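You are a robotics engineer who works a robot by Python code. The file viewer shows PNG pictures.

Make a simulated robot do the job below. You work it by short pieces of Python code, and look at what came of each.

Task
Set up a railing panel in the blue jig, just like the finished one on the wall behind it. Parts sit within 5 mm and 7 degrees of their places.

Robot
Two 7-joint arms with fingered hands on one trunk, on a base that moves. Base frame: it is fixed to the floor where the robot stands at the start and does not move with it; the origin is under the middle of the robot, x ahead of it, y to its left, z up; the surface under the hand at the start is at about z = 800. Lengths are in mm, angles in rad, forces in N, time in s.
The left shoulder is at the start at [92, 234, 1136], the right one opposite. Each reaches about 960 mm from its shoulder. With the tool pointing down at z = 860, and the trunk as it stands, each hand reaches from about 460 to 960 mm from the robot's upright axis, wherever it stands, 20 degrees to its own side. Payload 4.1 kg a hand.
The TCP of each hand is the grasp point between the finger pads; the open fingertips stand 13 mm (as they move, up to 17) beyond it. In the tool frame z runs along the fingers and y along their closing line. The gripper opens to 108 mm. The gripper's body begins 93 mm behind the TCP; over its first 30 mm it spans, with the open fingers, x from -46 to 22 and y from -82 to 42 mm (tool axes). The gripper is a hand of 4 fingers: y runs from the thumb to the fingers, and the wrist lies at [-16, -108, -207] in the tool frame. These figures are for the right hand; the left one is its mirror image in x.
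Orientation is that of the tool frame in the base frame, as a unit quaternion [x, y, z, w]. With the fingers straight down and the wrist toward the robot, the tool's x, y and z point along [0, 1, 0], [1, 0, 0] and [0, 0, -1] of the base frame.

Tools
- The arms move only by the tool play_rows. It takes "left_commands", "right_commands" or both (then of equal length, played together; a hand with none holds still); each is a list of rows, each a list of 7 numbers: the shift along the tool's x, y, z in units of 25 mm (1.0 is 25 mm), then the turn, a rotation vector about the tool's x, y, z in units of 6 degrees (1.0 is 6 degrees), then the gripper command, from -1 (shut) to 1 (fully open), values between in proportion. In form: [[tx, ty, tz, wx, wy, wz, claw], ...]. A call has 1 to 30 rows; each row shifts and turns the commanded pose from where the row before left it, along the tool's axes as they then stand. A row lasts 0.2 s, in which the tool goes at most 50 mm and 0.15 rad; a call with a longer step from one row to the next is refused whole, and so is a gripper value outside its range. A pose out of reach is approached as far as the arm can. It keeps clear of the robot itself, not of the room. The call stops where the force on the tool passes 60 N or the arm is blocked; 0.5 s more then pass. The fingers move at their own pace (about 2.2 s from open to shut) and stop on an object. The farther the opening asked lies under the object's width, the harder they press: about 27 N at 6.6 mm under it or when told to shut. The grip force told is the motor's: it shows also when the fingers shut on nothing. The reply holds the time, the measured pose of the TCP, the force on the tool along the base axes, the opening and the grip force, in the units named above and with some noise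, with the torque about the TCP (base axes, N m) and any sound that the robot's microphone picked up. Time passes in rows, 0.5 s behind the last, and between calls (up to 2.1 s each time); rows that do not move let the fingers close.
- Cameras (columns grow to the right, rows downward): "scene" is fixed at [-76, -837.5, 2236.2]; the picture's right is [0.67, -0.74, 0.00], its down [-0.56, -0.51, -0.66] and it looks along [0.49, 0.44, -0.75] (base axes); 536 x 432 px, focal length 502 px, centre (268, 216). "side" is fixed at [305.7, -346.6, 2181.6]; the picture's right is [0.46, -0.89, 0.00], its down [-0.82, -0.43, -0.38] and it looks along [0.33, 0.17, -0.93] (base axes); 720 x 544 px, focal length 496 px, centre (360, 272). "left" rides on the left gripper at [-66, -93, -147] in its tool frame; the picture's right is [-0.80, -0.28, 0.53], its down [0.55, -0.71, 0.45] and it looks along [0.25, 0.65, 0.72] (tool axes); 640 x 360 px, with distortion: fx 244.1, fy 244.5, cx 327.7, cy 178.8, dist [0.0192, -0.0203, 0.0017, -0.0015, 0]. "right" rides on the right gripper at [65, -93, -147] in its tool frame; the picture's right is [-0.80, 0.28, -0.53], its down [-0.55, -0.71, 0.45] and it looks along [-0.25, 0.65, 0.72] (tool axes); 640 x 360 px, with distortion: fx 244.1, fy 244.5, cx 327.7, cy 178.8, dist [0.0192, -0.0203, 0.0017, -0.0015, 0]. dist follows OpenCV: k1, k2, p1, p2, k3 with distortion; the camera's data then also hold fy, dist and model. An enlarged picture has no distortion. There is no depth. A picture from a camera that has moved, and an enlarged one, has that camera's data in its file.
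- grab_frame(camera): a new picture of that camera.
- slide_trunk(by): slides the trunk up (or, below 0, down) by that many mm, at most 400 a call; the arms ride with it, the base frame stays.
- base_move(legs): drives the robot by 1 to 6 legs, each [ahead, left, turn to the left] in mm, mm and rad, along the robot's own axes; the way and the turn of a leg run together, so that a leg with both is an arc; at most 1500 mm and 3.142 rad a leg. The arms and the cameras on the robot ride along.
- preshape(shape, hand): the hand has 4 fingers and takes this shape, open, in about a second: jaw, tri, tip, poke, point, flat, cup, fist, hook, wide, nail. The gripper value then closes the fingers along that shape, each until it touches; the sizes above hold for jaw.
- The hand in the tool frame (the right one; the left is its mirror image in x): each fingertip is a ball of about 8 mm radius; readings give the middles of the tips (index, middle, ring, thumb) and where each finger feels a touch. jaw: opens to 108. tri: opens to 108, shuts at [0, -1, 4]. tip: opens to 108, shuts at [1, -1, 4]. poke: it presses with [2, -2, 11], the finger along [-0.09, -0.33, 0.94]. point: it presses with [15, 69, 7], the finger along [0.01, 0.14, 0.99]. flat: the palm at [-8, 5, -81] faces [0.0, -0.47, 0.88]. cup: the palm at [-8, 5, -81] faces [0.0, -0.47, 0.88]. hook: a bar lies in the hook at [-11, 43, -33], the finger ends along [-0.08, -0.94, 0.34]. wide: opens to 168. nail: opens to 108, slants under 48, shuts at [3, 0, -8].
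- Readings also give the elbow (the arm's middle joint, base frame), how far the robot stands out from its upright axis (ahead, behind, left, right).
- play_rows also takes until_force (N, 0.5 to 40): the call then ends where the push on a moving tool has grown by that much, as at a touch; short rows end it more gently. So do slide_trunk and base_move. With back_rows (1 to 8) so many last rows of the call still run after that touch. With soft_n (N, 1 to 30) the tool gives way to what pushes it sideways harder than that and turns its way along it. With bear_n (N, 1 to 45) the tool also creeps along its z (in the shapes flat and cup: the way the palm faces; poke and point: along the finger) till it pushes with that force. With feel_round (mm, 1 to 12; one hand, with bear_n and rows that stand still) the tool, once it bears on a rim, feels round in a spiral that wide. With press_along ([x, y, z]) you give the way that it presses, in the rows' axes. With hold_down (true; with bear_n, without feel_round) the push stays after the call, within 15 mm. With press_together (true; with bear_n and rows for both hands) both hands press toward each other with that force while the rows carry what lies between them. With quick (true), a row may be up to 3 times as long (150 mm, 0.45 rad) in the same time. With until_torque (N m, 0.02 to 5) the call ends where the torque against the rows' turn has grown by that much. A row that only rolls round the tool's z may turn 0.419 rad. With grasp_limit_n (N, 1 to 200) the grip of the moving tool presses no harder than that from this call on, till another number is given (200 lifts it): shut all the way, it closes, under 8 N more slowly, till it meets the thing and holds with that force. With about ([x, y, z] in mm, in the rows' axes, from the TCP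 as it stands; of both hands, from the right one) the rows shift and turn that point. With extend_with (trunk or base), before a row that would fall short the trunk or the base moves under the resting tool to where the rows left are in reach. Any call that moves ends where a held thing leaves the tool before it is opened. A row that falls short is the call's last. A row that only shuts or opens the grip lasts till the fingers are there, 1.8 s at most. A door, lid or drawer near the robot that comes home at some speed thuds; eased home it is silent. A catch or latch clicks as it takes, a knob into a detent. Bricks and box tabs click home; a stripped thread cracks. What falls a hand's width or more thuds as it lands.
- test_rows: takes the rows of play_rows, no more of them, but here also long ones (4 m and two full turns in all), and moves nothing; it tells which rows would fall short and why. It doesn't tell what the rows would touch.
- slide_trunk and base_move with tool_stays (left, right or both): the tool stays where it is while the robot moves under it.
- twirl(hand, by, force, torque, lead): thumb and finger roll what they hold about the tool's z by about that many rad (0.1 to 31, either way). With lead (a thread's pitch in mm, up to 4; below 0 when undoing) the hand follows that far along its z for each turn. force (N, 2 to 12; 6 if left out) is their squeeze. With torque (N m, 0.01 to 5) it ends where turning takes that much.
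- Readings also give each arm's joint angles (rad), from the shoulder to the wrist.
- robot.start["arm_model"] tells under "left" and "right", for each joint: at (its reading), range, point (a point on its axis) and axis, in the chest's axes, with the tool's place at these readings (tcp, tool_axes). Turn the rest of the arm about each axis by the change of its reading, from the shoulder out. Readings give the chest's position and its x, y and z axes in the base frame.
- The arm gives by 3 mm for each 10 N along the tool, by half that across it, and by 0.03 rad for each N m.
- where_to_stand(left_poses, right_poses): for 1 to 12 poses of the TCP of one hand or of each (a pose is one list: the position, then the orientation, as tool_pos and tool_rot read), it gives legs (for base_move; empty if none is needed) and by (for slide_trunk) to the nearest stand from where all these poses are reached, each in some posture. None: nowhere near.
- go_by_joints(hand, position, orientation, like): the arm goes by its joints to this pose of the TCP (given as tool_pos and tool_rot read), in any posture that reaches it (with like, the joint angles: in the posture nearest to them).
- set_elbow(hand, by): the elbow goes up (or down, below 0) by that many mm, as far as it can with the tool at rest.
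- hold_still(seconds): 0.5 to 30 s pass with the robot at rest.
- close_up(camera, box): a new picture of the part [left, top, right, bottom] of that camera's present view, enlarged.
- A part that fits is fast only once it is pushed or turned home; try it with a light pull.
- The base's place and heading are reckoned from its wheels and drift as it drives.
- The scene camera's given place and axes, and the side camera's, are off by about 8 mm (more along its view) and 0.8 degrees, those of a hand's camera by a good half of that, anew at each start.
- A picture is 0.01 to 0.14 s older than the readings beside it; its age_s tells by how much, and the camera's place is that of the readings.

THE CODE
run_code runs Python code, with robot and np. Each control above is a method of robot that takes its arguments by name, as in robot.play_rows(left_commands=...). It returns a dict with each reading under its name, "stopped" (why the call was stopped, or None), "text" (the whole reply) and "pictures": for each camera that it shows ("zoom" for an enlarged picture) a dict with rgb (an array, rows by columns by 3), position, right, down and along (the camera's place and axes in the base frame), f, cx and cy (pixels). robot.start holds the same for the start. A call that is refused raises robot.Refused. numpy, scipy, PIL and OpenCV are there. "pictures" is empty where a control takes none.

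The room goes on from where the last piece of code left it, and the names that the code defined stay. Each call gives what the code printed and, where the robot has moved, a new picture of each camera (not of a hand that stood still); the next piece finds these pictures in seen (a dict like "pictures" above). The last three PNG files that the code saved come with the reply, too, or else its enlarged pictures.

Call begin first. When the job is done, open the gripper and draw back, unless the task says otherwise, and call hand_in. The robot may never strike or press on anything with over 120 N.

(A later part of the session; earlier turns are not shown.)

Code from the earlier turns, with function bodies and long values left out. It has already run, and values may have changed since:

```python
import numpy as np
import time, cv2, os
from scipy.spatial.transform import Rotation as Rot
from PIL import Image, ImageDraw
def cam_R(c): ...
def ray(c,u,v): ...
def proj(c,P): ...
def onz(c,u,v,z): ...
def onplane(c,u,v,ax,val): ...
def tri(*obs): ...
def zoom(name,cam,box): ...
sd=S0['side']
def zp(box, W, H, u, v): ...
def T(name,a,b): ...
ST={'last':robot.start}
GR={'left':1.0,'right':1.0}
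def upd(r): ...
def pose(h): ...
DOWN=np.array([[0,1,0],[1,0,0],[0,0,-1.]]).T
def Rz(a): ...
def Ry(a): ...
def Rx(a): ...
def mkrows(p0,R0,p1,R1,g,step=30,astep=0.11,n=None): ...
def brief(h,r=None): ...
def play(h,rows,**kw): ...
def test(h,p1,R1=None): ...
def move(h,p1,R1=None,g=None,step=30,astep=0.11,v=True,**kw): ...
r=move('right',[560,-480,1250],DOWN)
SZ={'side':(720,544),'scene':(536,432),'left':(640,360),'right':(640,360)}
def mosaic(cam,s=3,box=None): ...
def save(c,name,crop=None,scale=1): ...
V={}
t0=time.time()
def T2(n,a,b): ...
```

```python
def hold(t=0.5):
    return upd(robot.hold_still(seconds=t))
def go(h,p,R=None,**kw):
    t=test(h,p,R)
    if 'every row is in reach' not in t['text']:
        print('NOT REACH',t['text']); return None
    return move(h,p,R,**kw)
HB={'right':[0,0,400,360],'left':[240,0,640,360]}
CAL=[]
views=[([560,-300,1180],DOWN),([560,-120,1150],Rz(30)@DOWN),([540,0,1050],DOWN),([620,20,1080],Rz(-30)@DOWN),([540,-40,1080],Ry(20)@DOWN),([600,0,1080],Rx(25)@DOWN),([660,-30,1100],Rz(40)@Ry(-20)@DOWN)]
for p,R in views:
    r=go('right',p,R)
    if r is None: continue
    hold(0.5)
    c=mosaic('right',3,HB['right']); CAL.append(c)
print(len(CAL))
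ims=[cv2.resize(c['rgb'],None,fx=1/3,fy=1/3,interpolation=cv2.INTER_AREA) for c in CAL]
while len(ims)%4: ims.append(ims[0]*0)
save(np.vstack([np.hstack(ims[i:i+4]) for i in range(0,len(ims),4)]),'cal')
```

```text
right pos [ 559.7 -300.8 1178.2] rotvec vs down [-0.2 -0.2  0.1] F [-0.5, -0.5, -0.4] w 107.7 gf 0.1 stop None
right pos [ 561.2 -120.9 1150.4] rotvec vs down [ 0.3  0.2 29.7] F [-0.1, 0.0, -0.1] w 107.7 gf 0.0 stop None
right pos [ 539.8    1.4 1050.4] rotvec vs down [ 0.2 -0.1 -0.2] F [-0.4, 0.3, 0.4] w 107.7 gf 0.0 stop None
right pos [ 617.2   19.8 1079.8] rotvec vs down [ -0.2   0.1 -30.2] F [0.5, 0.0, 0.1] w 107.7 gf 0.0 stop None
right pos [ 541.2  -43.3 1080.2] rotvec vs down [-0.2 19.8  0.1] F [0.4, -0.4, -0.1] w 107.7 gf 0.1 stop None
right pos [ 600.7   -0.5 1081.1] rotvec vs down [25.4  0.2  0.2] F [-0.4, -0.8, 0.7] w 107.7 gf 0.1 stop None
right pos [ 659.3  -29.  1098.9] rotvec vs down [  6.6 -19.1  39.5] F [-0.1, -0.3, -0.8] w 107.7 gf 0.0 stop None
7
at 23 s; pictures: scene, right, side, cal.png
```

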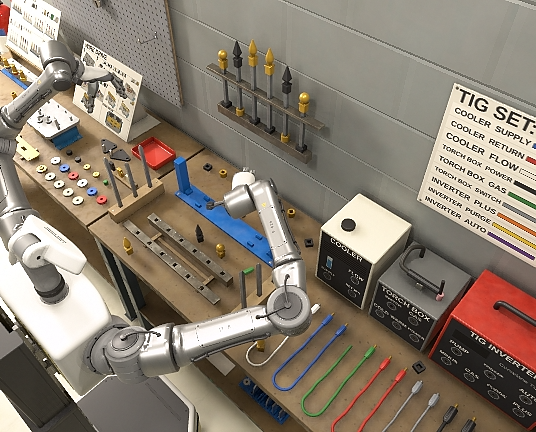

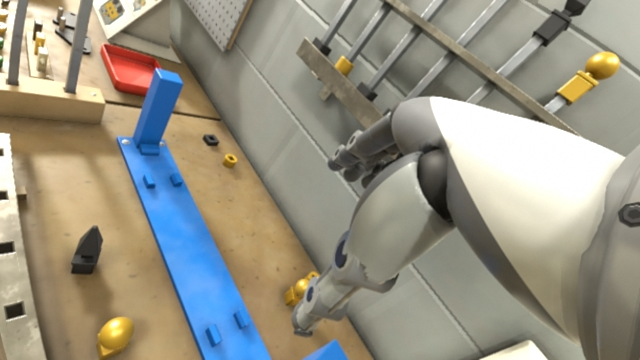

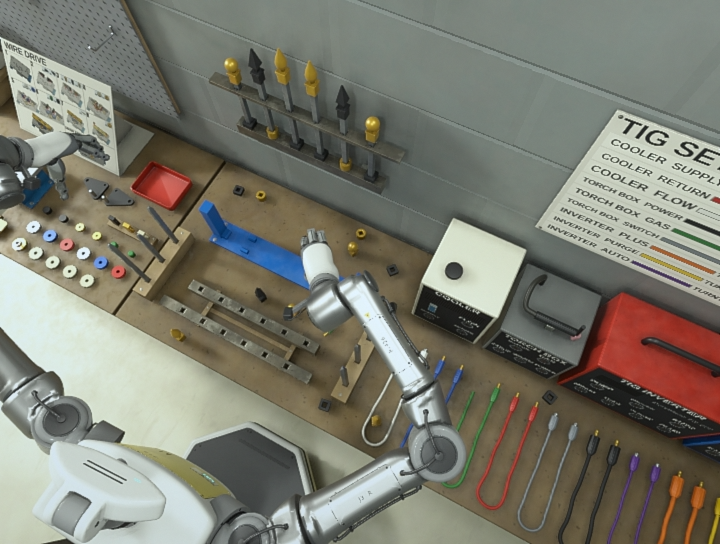

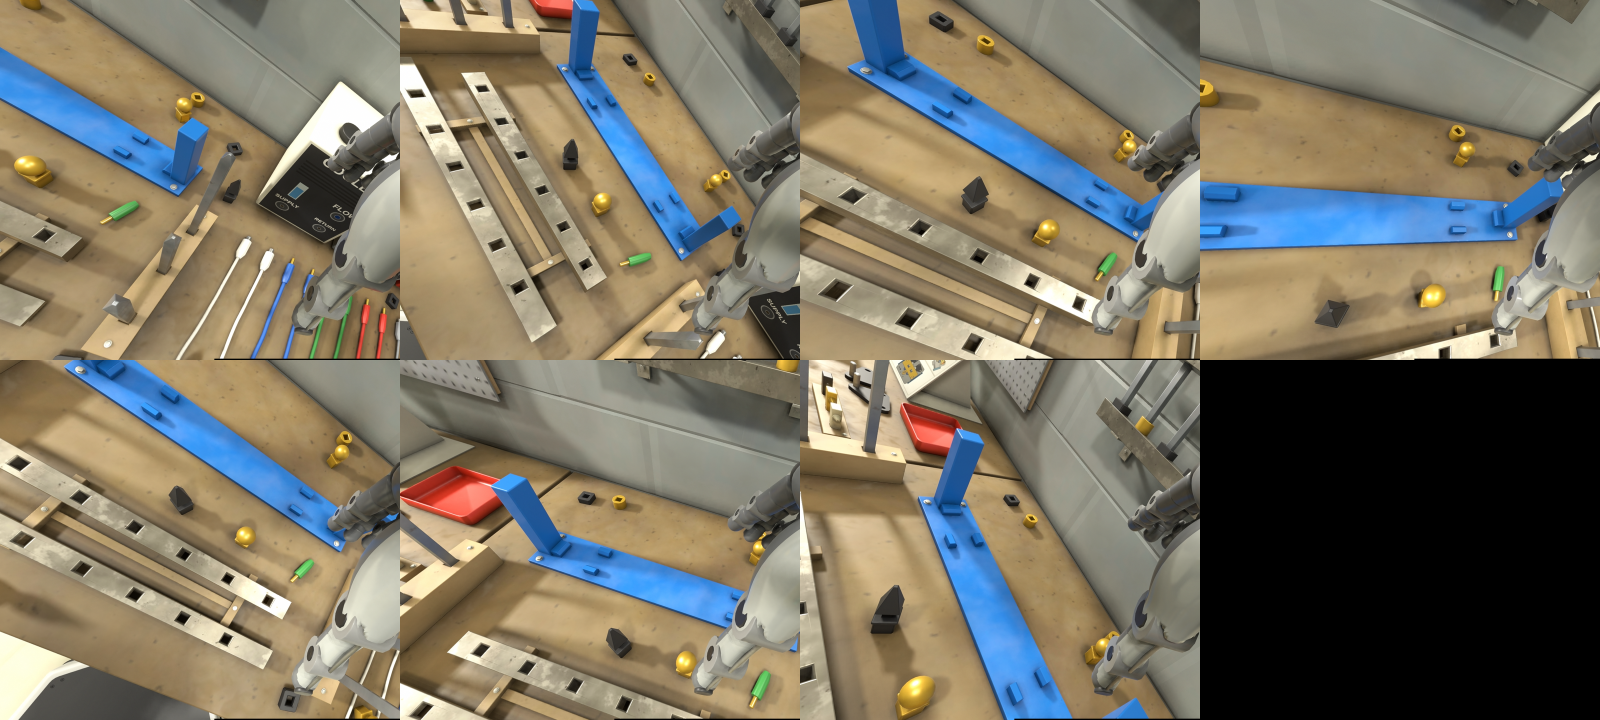

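```python
go('right',[560,-200,1200],DOWN); go('right',[560,-480,1250],DOWN)
for i in range(6):
    r=hold(0.5); print(r['right_tool_pos'],r['right_tool_rot'],r['left_tool_pos'],r['chest position'],r['robot x, y, heading'])
views=[([560,480,1180],DOWN),([560,340,1170],Rz(-30)@DOWN),([540,220,1050],DOWN),([620,200,1080],Rz(30)@DOWN),([540,260,1100],Ry(20)@DOWN),([600,220,1090],Rx(-25)@DOWN),([660,250,1120],Rz(-40)@Ry(-20)@DOWN),([560,150,1100],Rz(-50)@Ry(10)@DOWN)]
n0=len(CAL)
for p,R in views:
    r=go('left',p,R)
    if r is None: continue
    hold(0.5)
    c=mosaic('left',3,HB['left']); CAL.append(c)
ims=[cv2.resize(c['rgb'],None,fx=1/3,fy=1/3,interpolation=cv2.INTER_AREA) for c in CAL[n0:]]
while len(ims)%4: ims.append(ims[0]*0)
save(np.vstack([np.hstack(ims[i:i+4]) for i in range(0,len(ims),4)]),'cal')
```

```text
right pos [ 559.6 -199.1 1201.4] rotvec vs down [0.5 0.  0. ] F [-0.7, 0.2, -0.3] w 107.7 gf 0.0 stop None
right pos [ 560.8 -480.  1249.1] rotvec vs down [-0.6 -0.1  0.2] F [-0.4, -0.2, -1.4] w 107.7 gf 0.0 stop None
[560.9, -479.8, 1249.1] [0.706, 0.708, -0.003, 0.004] [559.2, 481.5, 1251.3] [3.5, 0.0, 1118.1] [1.6, -1.7, -0.002]
[560.9, -479.8, 1249.1] [0.706, 0.708, -0.003, 0.004] [559.2, 481.6, 1251.3] [3.5, 0.0, 1118.1] [1.6, -1.7, -0.002]
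[560.8, -479.8, 1249.1] [0.706, 0.708, -0.003, 0.004] [559.2, 481.6, 1251.3] [3.5, 0.0, 1118.1] [1.6, -1.7, -0.002]
[560.8, -479.8, 1249.1] [0.706, 0.708, -0.003, 0.004] [559.2, 481.6, 1251.3] [3.5, 0.0, 1118.1] [1.6, -1.7, -0.002]
[560.8, -479.8, 1249.1] [0.706, 0.708, -0.003, 0.004] [559.2, 481.6, 1251.3] [3.5, 0.0, 1118.1] [1.6, -1.7, -0.002]
[560.9, -479.8, 1249.1] [0.706, 0.708, -0.003, 0.004] [559.2, 481.6, 1251.3] [3.5, 0.0, 1118.1] [1.6, -1.7, -0.002]
left pos [ 558.5  479.2 1179.9] rotvec vs down [ 0.2 -0.4  0.5] F [-0.4, 0.6, -0.4] w 107.6 gf 0.0 stop None
left pos [ 560.6  342.1 1168.2] rotvec vs down [ -0.1   0.4 -30.1] F [-0.4, 1.2, -0.7] w 107.6 gf 0.1 stop None
left pos [ 539.2  218.8 1051.6] rotvec vs down [-0.1 -0.4  0. ] F [-0.4, -0.1, -0.5] w 107.6 gf 0.1 stop None
left pos [ 619.6  198.2 1080.7] rotvec vs down [ 0.  -0.2 30.3] F [0.1, -0.8, 0.3] w 107.6 gf 0.0 stop None
left pos [ 538.9  260.9 1102.2] rotvec vs down [-0.2 20.  -0.1] F [-0.6, 0.3, 0.3] w 107.6 gf 0.1 stop None
left pos [ 600.6  220.2 1089.4] rotvec vs down [-24.8   0.2  -0.2] F [0.0, -1.1, 0.1] w 107.7 gf 0.0 stop None
left pos [ 658.6  250.2 1119.4] rotvec vs down [ -7.  -19.1 -39.6] F [0.2, 1.0, 0.1] w 107.7 gf 0.1 stop None
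left pos [ 561.9  148.6 1101. ] rotvec vs down [  4.4   9.3 -50.3] F [-0.3, -0.1, 0.0] w 107.7 gf 0.0 stop None
at 48 s; pictures: scene, right, left, side, cal.png
```

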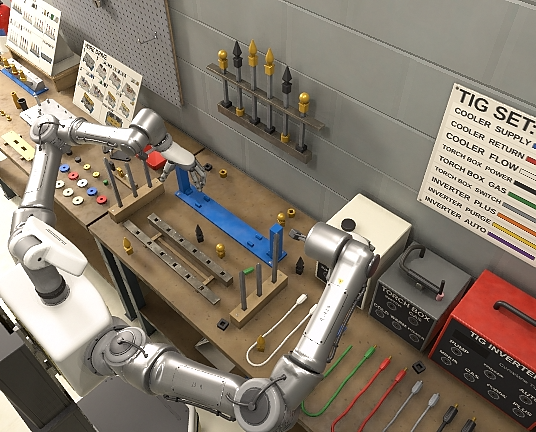

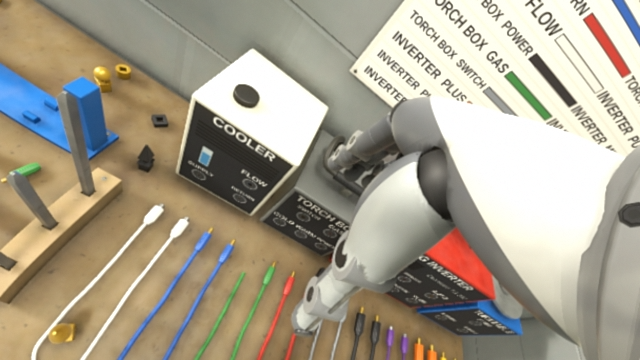

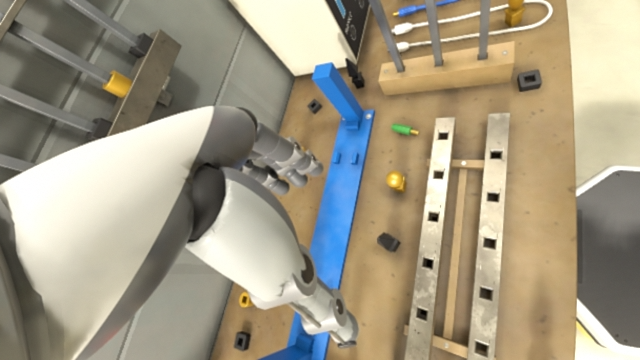

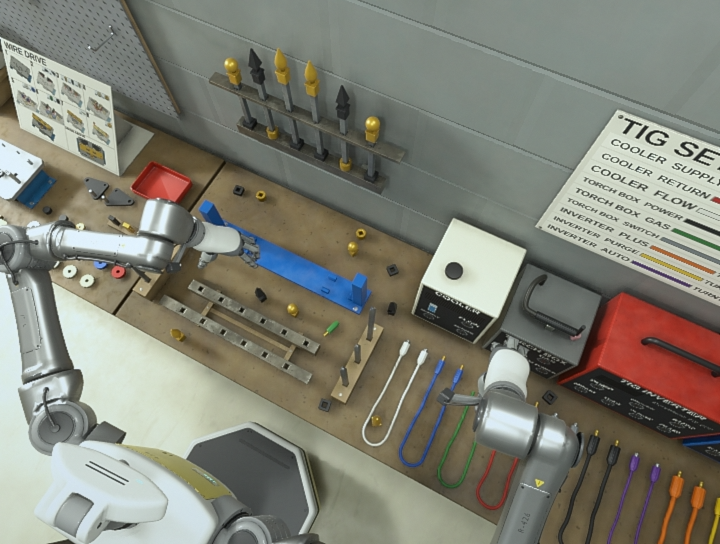

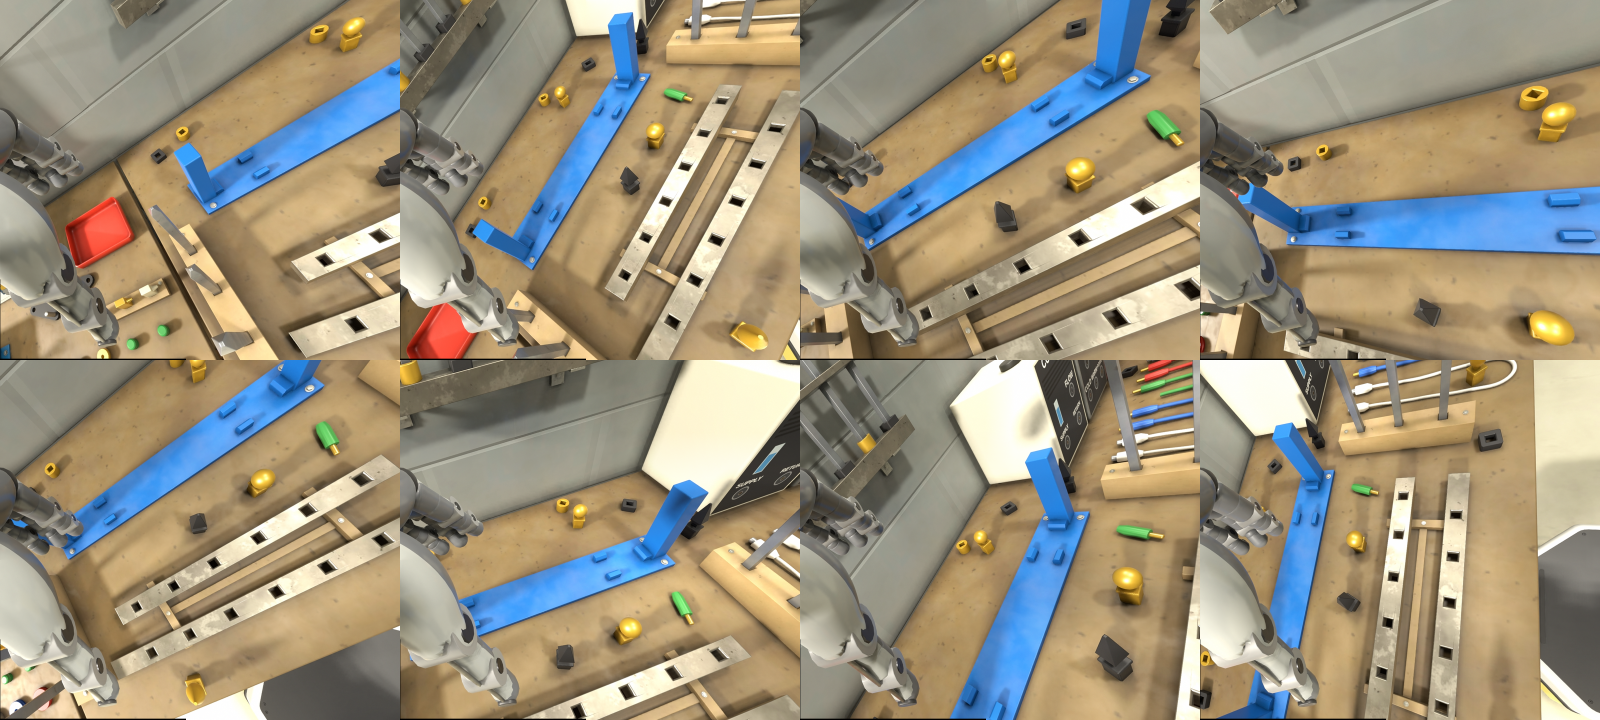

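```python
def ortho(c,z,x0=350,x1=980,y0=-350,y1=500,res=0.6,interp=cv2.INTER_LINEAR):
    # image: up = +x, left = +y
    ys=np.arange(y1,y0,-res); xs=np.arange(x1,x0,-res)
    Y,X=np.meshgrid(ys,xs); P=np.c_[X.ravel(),Y.ravel(),np.full(X.size,float(z))]
    uv=proj(c,P); dep=(P-c['position'])@c['along']; uv[dep<10]=-1e4
    mx=uv[:,0].reshape(X.shape).astype(np.float32); my=uv[:,1].reshape(X.shape).astype(np.float32)
    im=cv2.remap(c['rgb'],mx,my,interp)
    H,W=c['rgb'].shape[:2]; m=(mx>3)&(mx<W-4)&(my>3)&(my<H-6)
    return im,m,mx,my
ALL=CAL+[V['L0'],V['side0'],V['scene0']]
sift=cv2.SIFT_create(nfeatures=6000,contrastThreshold=0.015)
FE=[]
for c in ALL:
    im,m,mx,my=ortho(c,800)
    g=np.log(cv2.cvtColor(im,cv2.COLOR_RGB2GRAY).astype(np.float32)+15)
    g=cv2.GaussianBlur(g,(0,0),1.2); hp=g-cv2.GaussianBlur(g,(0,0),14)
    g8=np.clip(128+hp*600,0,255).astype(np.uint8)
    mk=cv2.erode(m.astype(np.uint8),np.ones((15,15)))
    kp=sift.detect(g8,mk)
    seenp=set(); k2=[]
    for k in kp:
        key=(round(k.pt[0],1),round(k.pt[1],1))
        if key in seenp or k.size>25: continue
        seenp.add(key); k.angle=0; k2.append(k)
    kp,de=sift.compute(g8,k2)
    pt=np.array([k.pt for k in kp],np.float32)
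    uv=np.c_[cv2.remap(mx,pt[:,:1],pt[:,1:],cv2.INTER_LINEAR),cv2.remap(my,pt[:,:1],pt[:,1:],cv2.INTER_LINEAR)]
    FE.append((pt,uv,de))
print([len(f[0]) for f in FE])
from scipy.spatial.distance import cdist
PAIRS={}
for i in range(len(ALL)):
    for j in range(i+1,len(ALL)):
        a,b=FE[i],FE[j]
        D=np.sqrt(np.maximum((a[2]**2).sum(1)[:,None]+(b[2]**2).sum(1)[None]-2*a[2]@b[2].T,0))
        G=cdist(a[0],b[0]); D[G>110]=1e4
        j1=D.argmin(1); d1=D[np.arange(len(D)),j1]; d2=np.partition(D,1,axis=1)[:,1]
        ok=(d1<0.75*d2)&(D.argmin(0)[j1]==np.arange(len(D)))&(d1<260)
        ii=np.where(ok)[0]; jj=j1[ii]
        if len(ii)<12: continue
        Hm,inl=cv2.findHomography(a[0][ii],b[0][jj],cv2.RANSAC,1.8)
        if Hm is None: continue
        inl=inl.ravel()>0
        if inl.sum()>=15: PAIRS[i,j]=(ii[inl],jj[inl])
M=np.zeros((len(ALL),)*2,int)
for (i,j),v in PAIRS.items(): M[i,j]=len(v[0])
print(M)
```

```text
[1596, 2483, 1881, 1495, 2056, 1573, 1249, 1297, 2346, 1851, 1268, 2069, 1650, 1309, 2042, 1391, 3137, 4117]
[[  0 186 124 135 124 131 125 115 141 142 119 118 141 142  48 110 227 161]
 [  0   0 208 124 203 274 316 138 179 181 181 183 135 143  80 152 277 255]
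 [  0   0   0 129 167 196 174 120 146 215 185 168 104 136  79 133 175 177]
 [  0   0   0   0 157 119 112 125 171 166 205 198 180 161  82 139 153 115]
 [  0   0   0   0   0 232 132 110 147 163 126 184 147 121 112 107 188 133]
 [  0   0   0   0   0   0 258 140 154 146 220 181 112 122  40 143 226 210]
 [  0   0   0   0   0   0   0 143 139 154 187 153  96 121  32 137 162 202]
 [  0   0   0   0   0   0   0   0 237 133 149 171 129 161  27 437 148 129]
 [  0   0   0   0   0   0   0   0   0 197 161 235 276 316 125 250 190 141]
 [  0   0   0   0   0   0   0   0   0   0 145 197 183 160 125 145 169 147]
 [  0   0   0   0   0   0   0   0   0   0   0 190 131 150  58 170 191 176]
 [  0   0   0   0   0   0   0   0   0   0   0   0 303 188 171 193 186 162]
 [  0   0   0   0   0   0   0   0   0   0   0   0   0 256 136 158 155 105]
 [  0   0   0   0   0   0   0   0   0   0   0   0   0   0  70 182 153 124]
 [  0   0   0   0   0   0   0   0   0   0   0   0   0   0   0  42 108  68]
 [  0   0   0   0   0   0   0   0   0   0   0   0   0   0   0   0 179 141]
 [  0   0   0   0   0   0   0   0   0   0   0   0   0   0   0   0   0 291]
 [  0   0   0   0   0   0   0   0   0   0   0   0   0   0   0   0   0   0]]
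at 48 s; pictures: none, as the robot has not moved
```

```python
from scipy.optimize import least_squares
def orthonorm(R):
    U,_,Vt=np.linalg.svd(R); return U@Vt
def applyd(c,d,e=None):
    R=orthonorm(cam_R(c)); p=np.array(c['position'],float)
    p=p+R@d[:3]; R=R@Rot.from_rotvec(np.radians(d[3:6])).as_matrix()
    if e is not None:
        p=p+e[:3]; R=Rot.from_rotvec(np.radians(e[3:6])).as_matrix()@R
    o=dict(c); o.update(position=p,right=R[:,0],down=R[:,1],along=R[:,2]); return o
CN=['right','left','side','scene']
def rays_n(c,uv): return np.c_[(uv[:,0]-c['cx'])/c['f'],(uv[:,1]-c['cy'])/c['f'],np.ones(len(uv))]
NR=[rays_n(c,f[1]) for c,f in zip(ALL,FE)]
def unpack(x):
    D={n:x[6*k:6*k+6] for k,n in enumerate(CN)}; zt=x[24]; E=x[25:25+6*len(ALL)].reshape(-1,6); return D,zt,E
def resid(x,parts=False):
    D,zt,E=unpack(x); PP=[]
    for c,n,e in zip(ALL,NR,E):
        cc=applyd(c,D[c['cam']],e); d=n@cam_R(cc).T; PP.append((cc['position']+d*((zt-cc['position'][2])/d[:,2])[:,None])[:,:2])
    rs=[(PP[i][a]-PP[j][b]).ravel()/0.35 for (i,j),(a,b) in PAIRS.items()]
    if parts: return rs
    r=np.concatenate(rs); r=np.sign(r)*np.sqrt(2*np.log1p(0.5*r*r))*0.3
    pe=(E/np.array([.3,.3,.3,.06,.06,.06])); 
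    for k,c in enumerate(ALL):
        if c['cam'] in('side','scene'): pe[k]*=30
    pd=np.concatenate([D[n]/np.array([10,10,15,1,1,1]) for n in CN])
    return np.r_[r,pe.ravel(),pd]
x0=np.zeros(25+6*len(ALL)); x0[24]=800
t0=time.time()
sol=least_squares(resid,x0,x_scale='jac',max_nfev=60); print(time.time()-t0,sol.cost)
D,zt,E=unpack(sol.x); print(D,zt); print(E)
rs=resid(sol.x,True); print([round(float(np.median(np.abs(r))*.35),2) for r in rs])
```

```text
26.560011863708496 1519.8464954324018
{'right': array([-1.007,  5.252,  3.214,  0.126,  0.375,  0.431]), 'left': array([ 3.408, -1.214,  5.892, -0.302,  0.029, -0.278]), 'side': array([-1.77 , -0.702, -9.052, -0.13 , -0.24 , -0.098]), 'scene': array([-2.793, -9.312,  5.523, -0.064, -0.622, -0.416])} 800.6422563119238
[[-0.115 -0.375  0.343  0.032 -0.059  0.044]
 [ 0.02   0.357 -0.327 -0.014  0.018 -0.047]
 [-0.447  0.408  0.614  0.025  0.05  -0.061]
 [-0.54  -0.039  0.142  0.021  0.076  0.082]
 [ 0.157 -0.056  0.157  0.029 -0.074  0.053]
 [ 0.594  0.47  -0.682 -0.036 -0.013 -0.022]
 [ 0.19   0.027 -0.108  0.009  0.013 -0.062]
 [ 0.064 -0.206 -0.031  0.047  0.033 -0.052]
 [-0.586  0.591  0.028  0.046  0.025  0.057]
 [-0.229 -0.471  0.056 -0.054 -0.075  0.014]
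 [-0.539 -0.22   1.075 -0.009 -0.013  0.003]
 [ 0.099  0.002  0.14  -0.088 -0.039 -0.025]
 [ 0.656  0.454 -0.882  0.12   0.009  0.043]
 [ 0.575 -0.331 -0.429  0.068 -0.006 -0.003]
 [-0.083 -0.444  0.517 -0.096  0.004 -0.024]
 [ 0.181 -0.175 -0.62  -0.044  0.086  0.046]
 [-0.     0.     0.     0.     0.     0.   ]
 [ 0.     0.     0.     0.     0.     0.   ]]
[0.19, 0.17, 0.18, 0.14, 0.14, 0.17, 0.15, 0.17, 0.14, 0.18, 0.15, 0.15, 0.15, 0.17, 0.14, 0.19, 0.18, 0.18, 0.14, 0.16, 0.19, 0.2, 0.15, 0.16, 0.14, 0.17, 0.15, 0.14, 0.15, 0.16, 0.14, 0.19, 0.2, 0.17, 0.15, 0.14, 0.15, 0.14, 0.16, 0.17, 0.14, 0.15, 0.16, 0.16, 0.2, 0.17, 0.13, 0.15, 0.16, 0.14, 0.18, 0.14, 0.18, 0.15, 0.19, 0.18, 0.17, 0.14, 0.2, 0.15, 0.15, 0.13, 0.39, 0.19, 0.14, 0.15, 0.12, 0.15, 0.15, 0.16, 0.12, 0.13, 0.13, 0.14, 0.13, 0.2, 0.15, 0.14, 0.13, 0.15, 0.17, 0.14, 0.13, 3.75, 0.15, 0.15, 0.17, 0.15, 0.17, 0.14, 0.17, 0.15, 0.13, 0.16, 0.18, 0.17, 0.16, 0.18, 0.2, 0.12, 0.14, 0.16, 0.12, 0.15, 0.11, 0.21, 0.11, 0.12, 0.16, 0.15, 0.43, 0.21, 0.23, 0.19, 0.19, 0.16, 0.16, 0.16, 0.14, 0.16, 0.14, 1.47, 0.14, 0.14, 0.15, 0.17, 0.14, 0.14, 0.14, 0.18, 0.15, 0.14, 0.21, 0.16, 0.65, 0.17, 0.13, 0.15, 0.17, 0.19, 0.16, 0.12, 0.13, 0.24, 0.14, 0.12, 0.12, 0.17, 0.14, 0.14, 0.14, 0.14, 0.14]
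at 48 s; pictures: none, as the robot has not moved
```

```python
DC={k:v.copy() for k,v in D.items()}; ZT=float(zt)
def fix(c,cam=None): 
    o=applyd(c,DC[cam or c['cam']]); o['cam']=cam or c['cam']; return o
AV=[applyd(c,DC[c['cam']],e) for c,e in zip(ALL,E)]
def handmask(c,mx,my):
    # True where the pixel is free of the hand (open jaw)
    if c['cam'] not in('left','right'): return np.ones(mx.shape,bool)
    s=c['f']/244.1; u=(mx-c['cx'])/s; v=(my-c['cy'])/s
    if c['cam']=='left': u=-u-15
    return (u<-42)|(v<-95)|((u<-5)&(v<60))
def sweep(views,box,zs,res=0.4):
    x0,x1,y0,y1=box; out=[]
    for z in zs:
        G=[]
        for c in views:
            im,m,mx,my=ortho(c,z,x0,x1,y0,y1,res)
            if (m&handmask(c,mx,my)).mean()<0.999: G.append(None); continue
            g=cv2.cvtColor(im,cv2.COLOR_RGB2GRAY).astype(np.float32); g=cv2.GaussianBlur(g,(0,0),1); g=g-cv2.GaussianBlur(g,(0,0),6); G.append((g-g.mean())/(g.std()+1e-6))
        out.append(G)
    ok=[k for k in range(len(views)) if all(G[k] is not None for G in out)]
    sc_=[np.mean([G[k] for k in ok],0).var() for G in out]
    i=int(np.argmax(sc_)); return zs[i],round(float(sc_[i]),2),ok
def oview(views,z,box,res=0.3,grid=10,pts=None,med=True):
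    x0,x1,y0,y1=box; S=[];
    for c in views:
        im,m,mx,my=ortho(c,z,x0,x1,y0,y1,res,cv2.INTER_CUBIC); im=im.astype(np.float32); im[~(m&(handmask(c,mx,my) if len(views)>1 else True))]=np.nan; S.append(im)
    import warnings
    with warnings.catch_warnings():
        warnings.simplefilter('ignore'); im=np.nan_to_num(np.nanmedian(S,0) if med else np.nanmean(S,0)).astype(np.uint8)
    im=np.ascontiguousarray(im)
    if grid:
        for y in np.arange(np.ceil(y0/grid)*grid,y1,grid):
            u=int(round((y1-y)/res)); cv2.line(im,(u,0),(u,8),(255,0,0),1); cv2.putText(im,'%d'%y,(u-12,20),0,0.35,(255,255,255),1)
        for x in np.arange(np.ceil(x0/grid)*grid,x1,grid):
            v=int(round((x1-x)/res)); cv2.line(im,(0,v),(8,v),(255,0,0),1); cv2.putText(im,'%d'%x,(10,v+4),0,0.35,(255,255,255),1)
    for p in pts or []:
        cv2.drawMarker(im,(int(round((y1-p[1])/res)),int(round((x1-p[0])/res))),(255,0,255),cv2.MARKER_CROSS,9,1)
    return im
print('bot rail',sweep(AV,(528,552,60,160),np.arange(820,860,.5)))
print('top rail',sweep(AV,(452,476,60,180),np.arange(800,840,.5)))
print('jig',sweep(AV,(695,715,100,200),np.arange(800,820,.5)))
print('postL',sweep(AV,(710,750,330,375),np.arange(930,1000,1.)))
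print('postR',sweep(AV,(715,755,-150,-105),np.arange(930,1000,1.)))
print('rackL',sweep(AV,(640,675,412,450),np.arange(820,870,.5)))
print('rackR',sweep(AV,(645,680,-230,-190),np.arange(820,870,.5)))
```

```text
bot rail (np.float64(846.0), 0.86, [1, 2, 4, 5, 6, 8, 9, 11, 12, 14, 16, 17])
top rail (np.float64(821.0), 0.87, [1, 2, 4, 8, 9, 11, 14, 16, 17])
jig (np.float64(810.5), 0.82, [1, 2, 3, 4, 5, 6, 7, 8, 9, 10, 11, 13, 15, 16, 17])
postL (np.float64(950.0), 0.38, [5, 6, 7, 15, 16, 17])
postR (np.float64(968.0), 0.33, [0, 12, 13, 16, 17])
rackL (np.float64(850.5), 0.64, [1, 5, 6, 7, 15, 16, 17])
rackR (np.float64(850.5), 0.77, [0, 8, 12, 13, 14, 16, 17])
at 48 s; pictures: none, as the robot has not moved
```

```python
a=oview(AV,846,(505,575,-110,340),0.25,20); b=oview(AV,821,(430,500,-130,400),0.25*530/450,20); c_=oview(AV,810.5,(680,790,-160,400),0.25*560/450,20)
w=min(a.shape[1],b.shape[1],c_.shape[1])
save(np.vstack([a[:,:w],b[:,:w],c_[:,:w]]),'o1')
```

```text
at 48 s; pictures: o1.png
```

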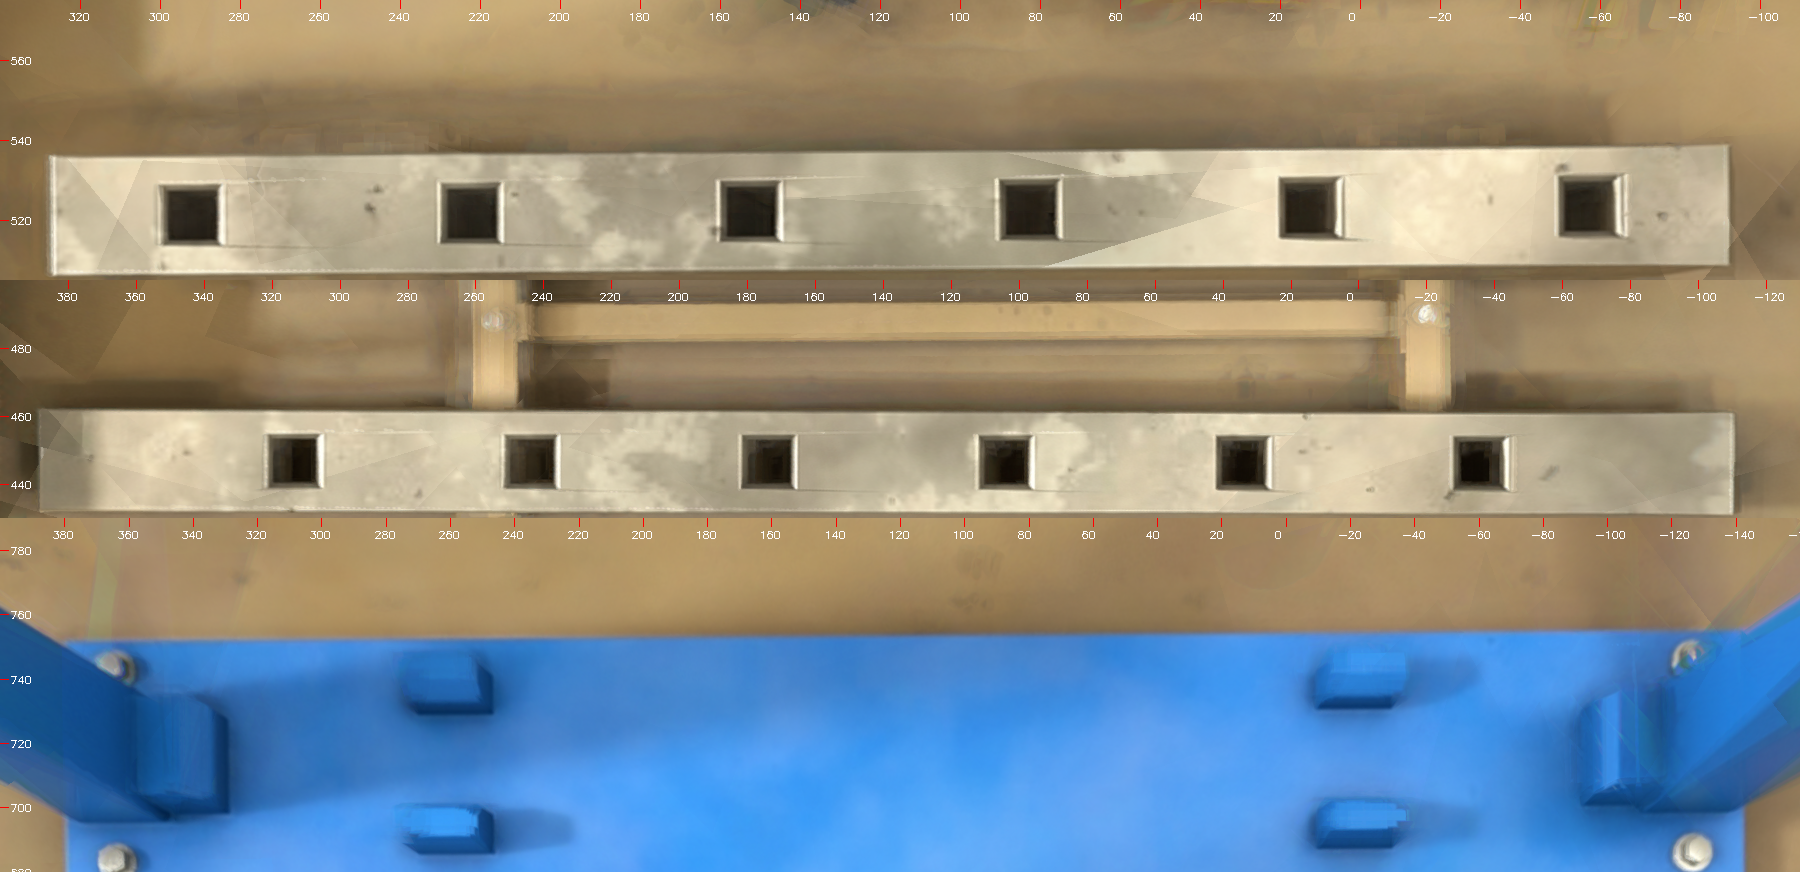

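```python
def pview(c,O,eu,ev,w,h,res=0.25,grid=10,lab=None,pts=None):
    # picture of the plane through O spanned by eu (right), ev (up); ticks in world coords along eu / ev
    O=np.array(O,float);eu=np.array(eu,float);ev=np.array(ev,float)
    us=np.arange(-w/2,w/2,res); vs=np.arange(h/2,-h/2,-res); U,Vv=np.meshgrid(us,vs)
    P=O+U.reshape(-1,1)*eu+Vv.reshape(-1,1)*ev; uv=proj(c,P); uv[(P-c['position'])@c['along']<5]=-1e4
    im=cv2.remap(c['rgb'],uv[:,0].reshape(U.shape).astype(np.float32),uv[:,1].reshape(U.shape).astype(np.float32),cv2.INTER_CUBIC)
    su=np.sign(eu[np.argmax(np.abs(eu))]); sv=np.sign(ev[np.argmax(np.abs(ev))]); u0=O@eu; v0=O@ev
    if grid:
        for t in np.arange(np.ceil((u0-w/2)/grid)*grid,u0+w/2,grid):
            u=int(round((t-u0+w/2)/res)); cv2.line(im,(u,0),(u,8),(255,0,0),1); cv2.putText(im,'%d'%(t*su),(u-11,19),0,0.33,(255,255,255),1)
        for t in np.arange(np.ceil((v0-h/2)/grid)*grid,v0+h/2,grid):
            v=int(round((h/2-(t-v0))/res)); cv2.line(im,(0,v),(8,v),(255,0,0),1); cv2.putText(im,'%d'%(t*sv),(10,v+4),0,0.33,(255,255,255),1)
    if lab is not None: cv2.putText(im,str(lab),(im.shape[1]-60,im.shape[0]-6),0,0.45,(255,255,0),1)
    for p in pts or []:
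        q=proj_plane(c,p,O,eu,ev); cv2.drawMarker(im,(int(round((q[0]+w/2)/res)),int(round((h/2-q[1])/res))),(255,0,255),cv2.MARKER_CROSS,7,1)
    return im
def proj_plane(c,p,O,eu,ev):
    o=np.array(c['position']); d=np.array(p)-o; n=np.cross(eu,ev); q=o+d*((O-o)@n)/(d@n)-O; return np.array([q@eu,q@ev])
def sheet(ims,nc):
    h=max(i.shape[0] for i in ims); w=max(i.shape[1] for i in ims)
    ims=[np.pad(i,((0,h-i.shape[0]+2),(0,w-i.shape[1]+2),(0,0))) for i in ims]
    while len(ims)%nc: ims.append(ims[0]*0)
    return np.vstack([np.hstack(ims[i:i+nc]) for i in range(0,len(ims),nc)])
sdv,scv=AV[16],AV[17]
def T3(n,a,b,*more):
    P,e=tri((sdv,*a),(scv,*b),*more); print(n,P.round(1),e); return P
T3('L far',(156,709),(239,463));T3('L mid',(112,819),(183,531))
T3('R far',(1050,1113),(786,814));T3('R mid',(989,1260),(714,935));T3('R near',(932,1354),(646,964))
for i,(a,b) in enumerate(zip([(485,139),(566,73),(673,72),(797,122),(928,220),(1051,375)],[(571,98),(627,42),(690,38),(759,71),(829,145),(897,270)])): T3('fin%d'%i,a,b)
for i,(a,b) in enumerate(zip([(506,237),(609,281),(714,325),(821,371),(930,417),(1042,464)],[(568,173),(628,207),(689,240),(752,275),(818,311),(886,348)])): T3('weld%d'%i,a,b)
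T3('mtop',(393,204),(504,148));T3('mtop',(1159,526),(953,395));T3('mbot',(505,377),(549,296));T3('mbot',(1087,630),(905,510))
T3('postL',(383,680),(404,506));T3('postL',(355,717),(375,522));T3('postR',(993,971),(790,772));T3('postR',(1003,1028),(781,810))
EX,EY,EZ=np.eye(3)
save(sheet([pview(AV[k],[713,350,971],-EY,EX,70,70,0.25,10,k) for k in (5,6,7,15,16,17)]+[pview(AV[k],[716,-115,971],-EY,EX,70,70,0.25,10,k) for k in (0,8,12,13,16,17)],6),'o1')
```

```text
L far [ 612.4  442.2 1055.7] [0.6, 0.6]
L mid [ 541.7  441.5 1021.9] [0.5, 0.5]
R far [ 627.4 -204.6 1088.1] [0.2, 0.2]
R mid [ 548.9 -204.9 1016.1] [0.5, 0.5]
R near [ 477.6 -206.4 1054.7] [0.0, 0.0]
fin0 [ 907.7  294.6 1347.5] [0.0, 0.0]
fin1 [ 907.4  223.  1425.1] [0.2, 0.2]
fin2 [ 909.6  155.7 1453.5] [0.3, 0.3]
fin3 [ 909.6   85.4 1454.2] [0.1, 0.1]
fin4 [ 910.4   15.6 1422.5] [0.6, 0.6]
fin5 [ 908.8  -55.3 1348.5] [0.2, 0.2]
weld0 [ 896.9  292.5 1283.1] [0.7, 0.7]
weld1 [ 900.4  225.  1278.9] [0.3, 0.3]
weld2 [ 900.8  154.8 1279.6] [0.3, 0.3]
weld3 [ 900.9   84.8 1279.7] [0.3, 0.3]
weld4 [ 902.    15.4 1279.2] [0.1, 0.1]
weld5 [ 902.   -54.7 1280.4] [0.3, 0.3]
mtop [ 892.8  370.2 1275.4] [0.2, 0.2]
mtop [ 893.2 -129.3 1281.7] [1.5, 1.5]
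mbot [ 893.7  330.  1140.8] [0.0, 0.0]
mbot [ 897.9  -89.  1138.7] [1.8, 1.8]
postL [730.  373.9 968.5] [0.2, 0.2]
postL [694.3 371.6 973.7] [0.1, 0.1]
postR [ 733.9 -111.5  969. ] [1.0, 1.0]
postR [ 699.3 -135.4  970.9] [0.7, 0.7]
at 48 s; pictures: o1.png
```

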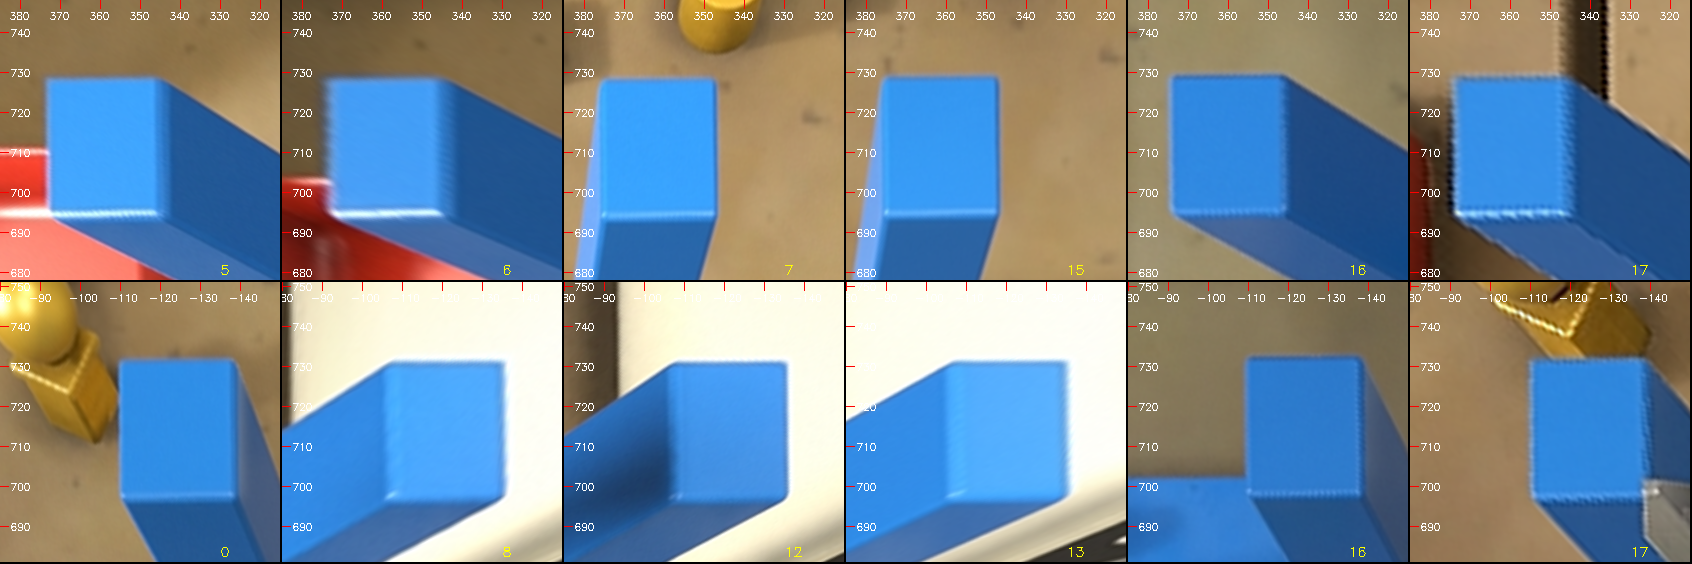

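```python
def fine(h,p,R=None,tol=0.35,atol=0.2,n=4,v=True,**kw):
    p=np.array(p,float); R=pose(h)[1] if R is None else R
    for i in range(n):
        p0,R0=pose(h); e=np.linalg.norm(p-p0); a=np.degrees(np.linalg.norm(Rot.from_matrix(R0.T@R).as_rotvec()))
        if e<tol and a<atol: break
        r=move(h,p,R,v=False,step=kw.get('step',15))
        if r['stopped']: break
    if v: brief(h)
def wg(w): return float(np.clip(w/54.-1,-1,1))
def grip(h,g,n=1,**kw):
    r=play(h,[[0,0,0,0,0,0,g]]*n,**kw); return r
def shape(h,s):
    r=upd(robot.preshape(shape=s,hand=h)); GR[h]=1.0; return r
go('left',[522.6,117.5,1000],DOWN); 
for i in range(4): move('left',[522.6,117.5,1000],DOWN)
for s in ('tip','jaw','tri'):
    r=shape('left',s); print(s,r['left_width'],r['left_fingertips'])
    for w in (60,40,25,12):
        r=grip('left',wg(w)); r=hold(0.5); print('  ',w,r['left_width'],r['left_fingertips'])
r=grip('left',wg(55)); r=hold(.5); print(r['text'])
```

```text
left pos [ 521.9  119.8 1000.6] rotvec vs down [ 0.  -0.2  0.3] F [0.0, -0.1, 0.4] w 107.7 gf 0.0 stop None
left pos [522.  116.1 999.2] rotvec vs down [0.1 0.1 0. ] F [-0.4, -0.1, -0.4] w 107.7 gf 0.0 stop None
left pos [522.  119.  999.6] rotvec vs down [ 0.2  0.2 -0.2] F [0.5, 0.6, 0.1] w 107.7 gf 0.0 stop None
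left pos [ 523.2  116.4 1000.5] rotvec vs down [0.2 0.2 0. ] F [-0.4, 0.1, 0.1] w 107.7 gf 0.0 stop None
left pos [523.  118.9 999.5] rotvec vs down [-0.2 -0.2 -0.2] F [-0.5, 0.1, 0.4] w 107.7 gf 0.0 stop None
tip 100.5 [[0.0, 60.6, 3.0], [9.6, -4.0, -45.4], [26.6, -6.4, -57.0], [7.6, -60.8, 1.8]]
   60 61.8 [[-0.1, 37.2, 4.0], [9.8, -4.0, -51.9], [26.6, -8.3, -59.8], [3.7, -37.8, 2.6]]
   40 41.2 [[-1.0, 27.8, 4.3], [9.8, -4.0, -51.9], [26.6, -8.3, -59.8], [1.9, -29.0, 2.9]]
   25 25.3 [[-0.3, 20.3, 3.5], [9.3, -4.0, -50.9], [27.7, -8.1, -59.6], [0.5, -19.7, 2.4]]
   12 10.5 [[-1.6, 12.8, 5.4], [8.8, -4.7, -51.1], [26.8, -7.2, -59.0], [-0.1, -13.8, 2.7]]
jaw 101.9 [[-8.2, 59.5, 3.9], [9.8, 55.3, 3.7], [28.1, 55.3, 0.5], [7.0, -60.4, 2.1]]
   60 59.9 [[-8.8, 38.1, 4.1], [10.5, 38.1, 3.4], [26.7, 38.3, 0.3], [4.0, -37.9, 3.1]]
   40 40.3 [[-8.5, 27.9, 4.9], [10.2, 27.7, 4.3], [27.0, 27.7, 0.3], [2.2, -28.5, 2.7]]
   25 23.1 [[-8.7, 19.8, 3.9], [9.4, 20.0, 4.5], [26.0, 20.2, -0.4], [1.2, -21.1, 3.4]]
   12 12.0 [[-8.6, 14.2, 3.5], [9.0, 13.1, 4.0], [27.4, 14.1, 0.4], [0.1, -14.0, 2.9]]
tri 103.6 [[-9.8, 60.8, 3.5], [9.7, 60.1, 4.7], [26.4, -7.8, -56.5], [7.4, -60.4, 1.4]]
   60 60.2 [[-10.5, 37.0, 4.5], [9.3, 37.5, 4.4], [26.8, -7.2, -59.8], [4.3, -38.2, 2.4]]
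   40 39.6 [[-9.0, 26.8, 4.0], [9.5, 28.4, 3.7], [26.8, -7.2, -59.8], [1.8, -28.2, 3.2]]
   25 24.7 [[-10.1, 20.0, 4.1], [9.7, 19.2, 4.0], [26.8, -7.2, -59.8], [0.9, -21.4, 2.2]]
   12 11.0 [[-8.5, 13.1, 3.3], [10.4, 14.0, 3.8], [26.8, -7.2, -59.8], [0.0, -14.3, 2.7]]
time_s: 80.0
left_tool_pos: [523.0, 118.8, 999.3]
left_tool_rot: [0.708, 0.706, 0.0, 0.003]
left_wrist_force: [-0.2, 0.1, 0.1]
left_mean force: [0.13, -0.12, -0.24]
left_ft_torque: [-0.01, -0.01, -0.02]
left_width: 54.5
left_finger_force: 0.1
left_shape: tri
left_fingertips: [[-8.5, 35.4, 4.2], [8.6, 35.3, 4.4], [26.8, -7.2, -59.8], [2.1, -35.5, 2.2]]
left_joint angles: [1.326, 1.021, -1.059, 2.515, 1.038, -1.728, 1.693]
left_elbow: [391.4, 471.0, 1144.2]
right_tool_pos: [561.4, -481.0, 1247.9]
right_tool_rot: [0.706, 0.708, -0.002, 0.003]
right_wrist_force: [1.2, -0.1, -0.5]
right_mean force: [-0.1, -0.15, 0.01]
right_ft_torque: [0.02, 0.0, 0.02]
right_width: 107.7
right_finger_force: 0.1
right_shape: jaw
right_fingertips: [[8.2, 61.0, 3.6], [-10.3, 62.2, 3.2], [-28.2, 61.9, 0.1], [-7.6, -60.8, 1.9]]
right_joint angles: [1.686, 1.693, -1.066, 1.401, -1.422, 1.515, -2.991]
right_elbow: [184.8, -582.1, 1275.2]
trunk travel left (down, up): [-625.0, 315.0]
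robot x, y, heading: [1.6, -1.7, -0.002]
stands out: [643.0, 289.0, 542.0, 651.0]
chest position: [4.3, -1.6, 1117.4]
chest axes: [[1.0, 0.0, -0.0035], [0.0, 1.0, 0.0011], [0.0035, -0.0011, 1.0]]
at 80 s; pictures: scene, left, side
```

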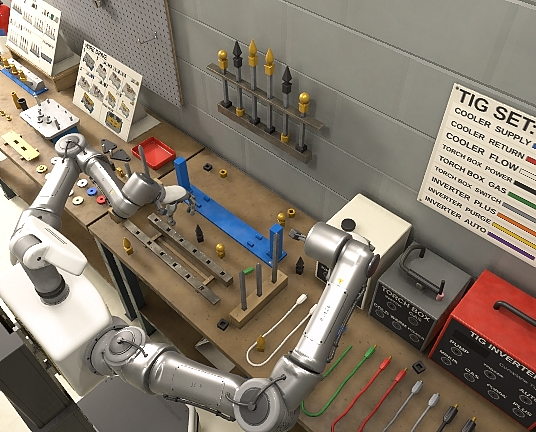

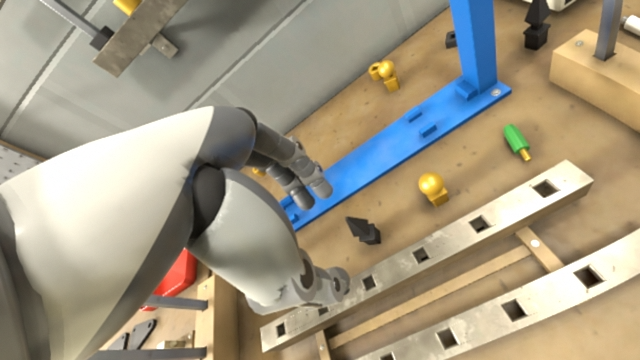

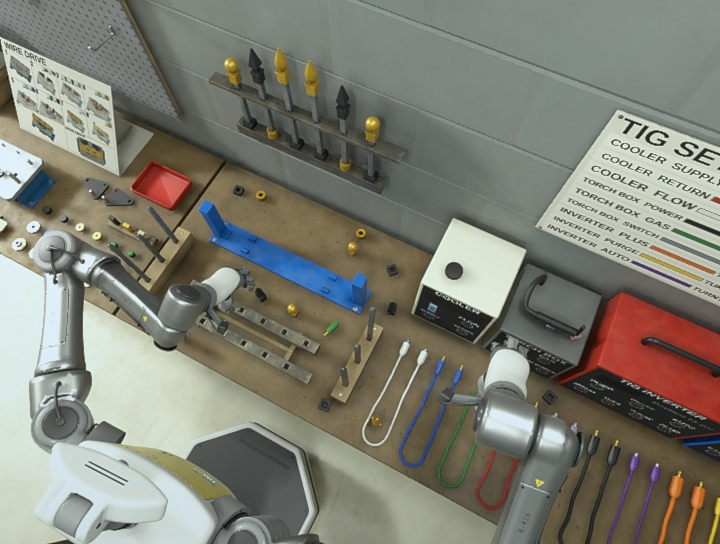

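```python
AM=robot.start['arm_model']
def armpts(h,r=None):
    r=r or ST['last']; m=AM[h]; q=np.array(r[h+'_joint angles'])-np.array(m['at'])
    Rm=np.eye(3); t=np.zeros(3); pts=[]
    for i in range(7):
        p=Rm@np.array(m['point'][i])+t; a=Rm@np.array(m['axis'][i]); pts.append(p)
        Ri=Rot.from_rotvec(a/np.linalg.norm(a)*q[i]).as_matrix(); Rm=Ri@Rm; t=Ri@(t-p)+p
    pts.append(Rm@np.array(m['tcp'])+t)
    C=np.array(r['chest axes']).T
    return np.array(pts)@C.T+np.array(r['chest position'])
print(armpts('left'),ST['last']['left_elbow'])
def seg(a,b,n=12): return np.linspace(np.array(a,float),np.array(b,float),n)
OBS={'pLn':seg([472,441,850],[472,441,1090]),'pLm':seg([542,441,850],[542,441,1022]),'pLf':seg([612,442,850],[612,442,1056]),
     'pRn':seg([478,-206,850],[478,-206,1056]),'pRm':seg([549,-205,850],[549,-205,1020]),'pRf':seg([627,-205,850],[627,-205,1090]),
     'postL':np.vstack([seg([x,y,810],[x,y,969]) for x in(696,730) for y in (347,375)]),'postR':np.vstack([seg([x,y,810],[x,y,969]) for x in(699,733) for y in (-110,-139)]),
     'model':np.vstack([seg([893,-130,z],[893,370,z],30) for z in range(1110,1460,25)]),
     'cooler':np.vstack([seg([x,-275,1015],[x,-480,1015]) for x in range(760,980,25)]+[seg([760,-275,800],[760,-275,1015])]+[seg([x,-275,800],[x,-275,1015]) for x in range(760,980,25)])}
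def segdist(a,b,P):
    d=b-a; t=np.clip((P-a)@d/(d@d),0,1); return np.linalg.norm(P-a-t[:,None]*d,axis=1).min()
def clear(h):
    A=armpts(h); p,R=pose(h); sx=1 if h=='right' else -1
    caps=[('upper',A[1],A[3],65),('fore',A[3],A[4],62),('fore2',A[4],A[5],58),('wrist',A[5],A[6],55),('cam',p+R@[65*sx,-93,-147],p+R@[30*sx,-80,-165],22)]
    best=(1e9,)
    for n,a,b,rad in caps:
        for k,P in OBS.items():
            d=segdist(a,b,P)-rad
            if d<best[0]: best=(round(float(d)),n,k)
    return best
print(clear('left'),clear('right'))
r=upd(robot.slide_trunk(by=150)); brief('left'); brief('right'); print(clear('left'), r['left_elbow'])
def gmove(h,p1,R1=None,seglen=50,lim=15,step=25,v=True,**kw):
    p1=np.array(p1,float); p0,R0=pose(h); R1=R0 if R1 is None else R1
    t=test(h,p1,R1)
    if 'every row is in reach' not in t['text']: print('NOT REACH',t['text']); raise RuntimeError('reach')
    rv=Rot.from_matrix(R0.T@R1).as_rotvec()
    s=0.; L=max(np.linalg.norm(p1-p0),np.linalg.norm(rv)*300,1e-6); cmin=(1e9,); c0=clear(h)
    while s<1:
        c=clear(h); s=min(1,s+max(min(seglen*3,0.7*c[0]),20)/L)
        if (1-s)*L<8: s=1
        r=move(h,p0+(p1-p0)*s,R0@Rot.from_rotvec(rv*s).as_matrix(),v=False,step=step,**kw)
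        c=clear(h); cmin=min(cmin,c)
        if r['stopped']: raise RuntimeError('stopped '+str(r['stopped']))
        if c[0]<lim and c[0]<c0[0]: brief(h); raise RuntimeError('clearance %s'%(c,))
    if v: brief(h); print('   clear',cmin,'elbow',r[h+'_elbow'],'q',r[h+'_joint angles'])
    return r
gmove('left',[522.6,117.5,920],Rz(0.35)@DOWN)
```

```text
[[  69.802  164.399 1117.853]
 [  90.928  233.151 1133.688]
 [ 174.599  311.713 1136.179]
 [ 391.278  472.291 1146.214]
 [ 401.616  362.973 1155.815]
 [ 409.657  135.219 1207.84 ]
 [ 443.057  134.902 1164.141]
 [ 519.299  117.636 1001.722]] [391.4, 471.0, 1144.2]
(36, 'fore', 'pLn') (330, 'upper', 'pRn')
left pos [ 523.7  115.5 1147.6] rotvec vs down [-0.2 -0.2 -0.2] F [-0.1, -0.3, -0.1] w 54.5 gf 0.2 stop None
right pos [ 562.2 -480.4 1398.2] rotvec vs down [-0.5  0.   0.2] F [0.5, 0.4, 0.1] w 107.7 gf 0.2 stop None
(157, 'upper', 'pLn') [390.7, 471.1, 1293.2]
left pos [523.5 118.3 918.7] rotvec vs down [-0.2  0.   0.3] F [-0.3, 0.1, 0.3] w 54.9 gf 0.0 stop None
   clear (52, 'fore', 'pLn') elbow [344.6, 468.4, 1112.3] q [0.843, 0.85, -1.33, 2.321, 0.335, -1.578, 1.627]
at 87 s; pictures: scene, right, left, side
```

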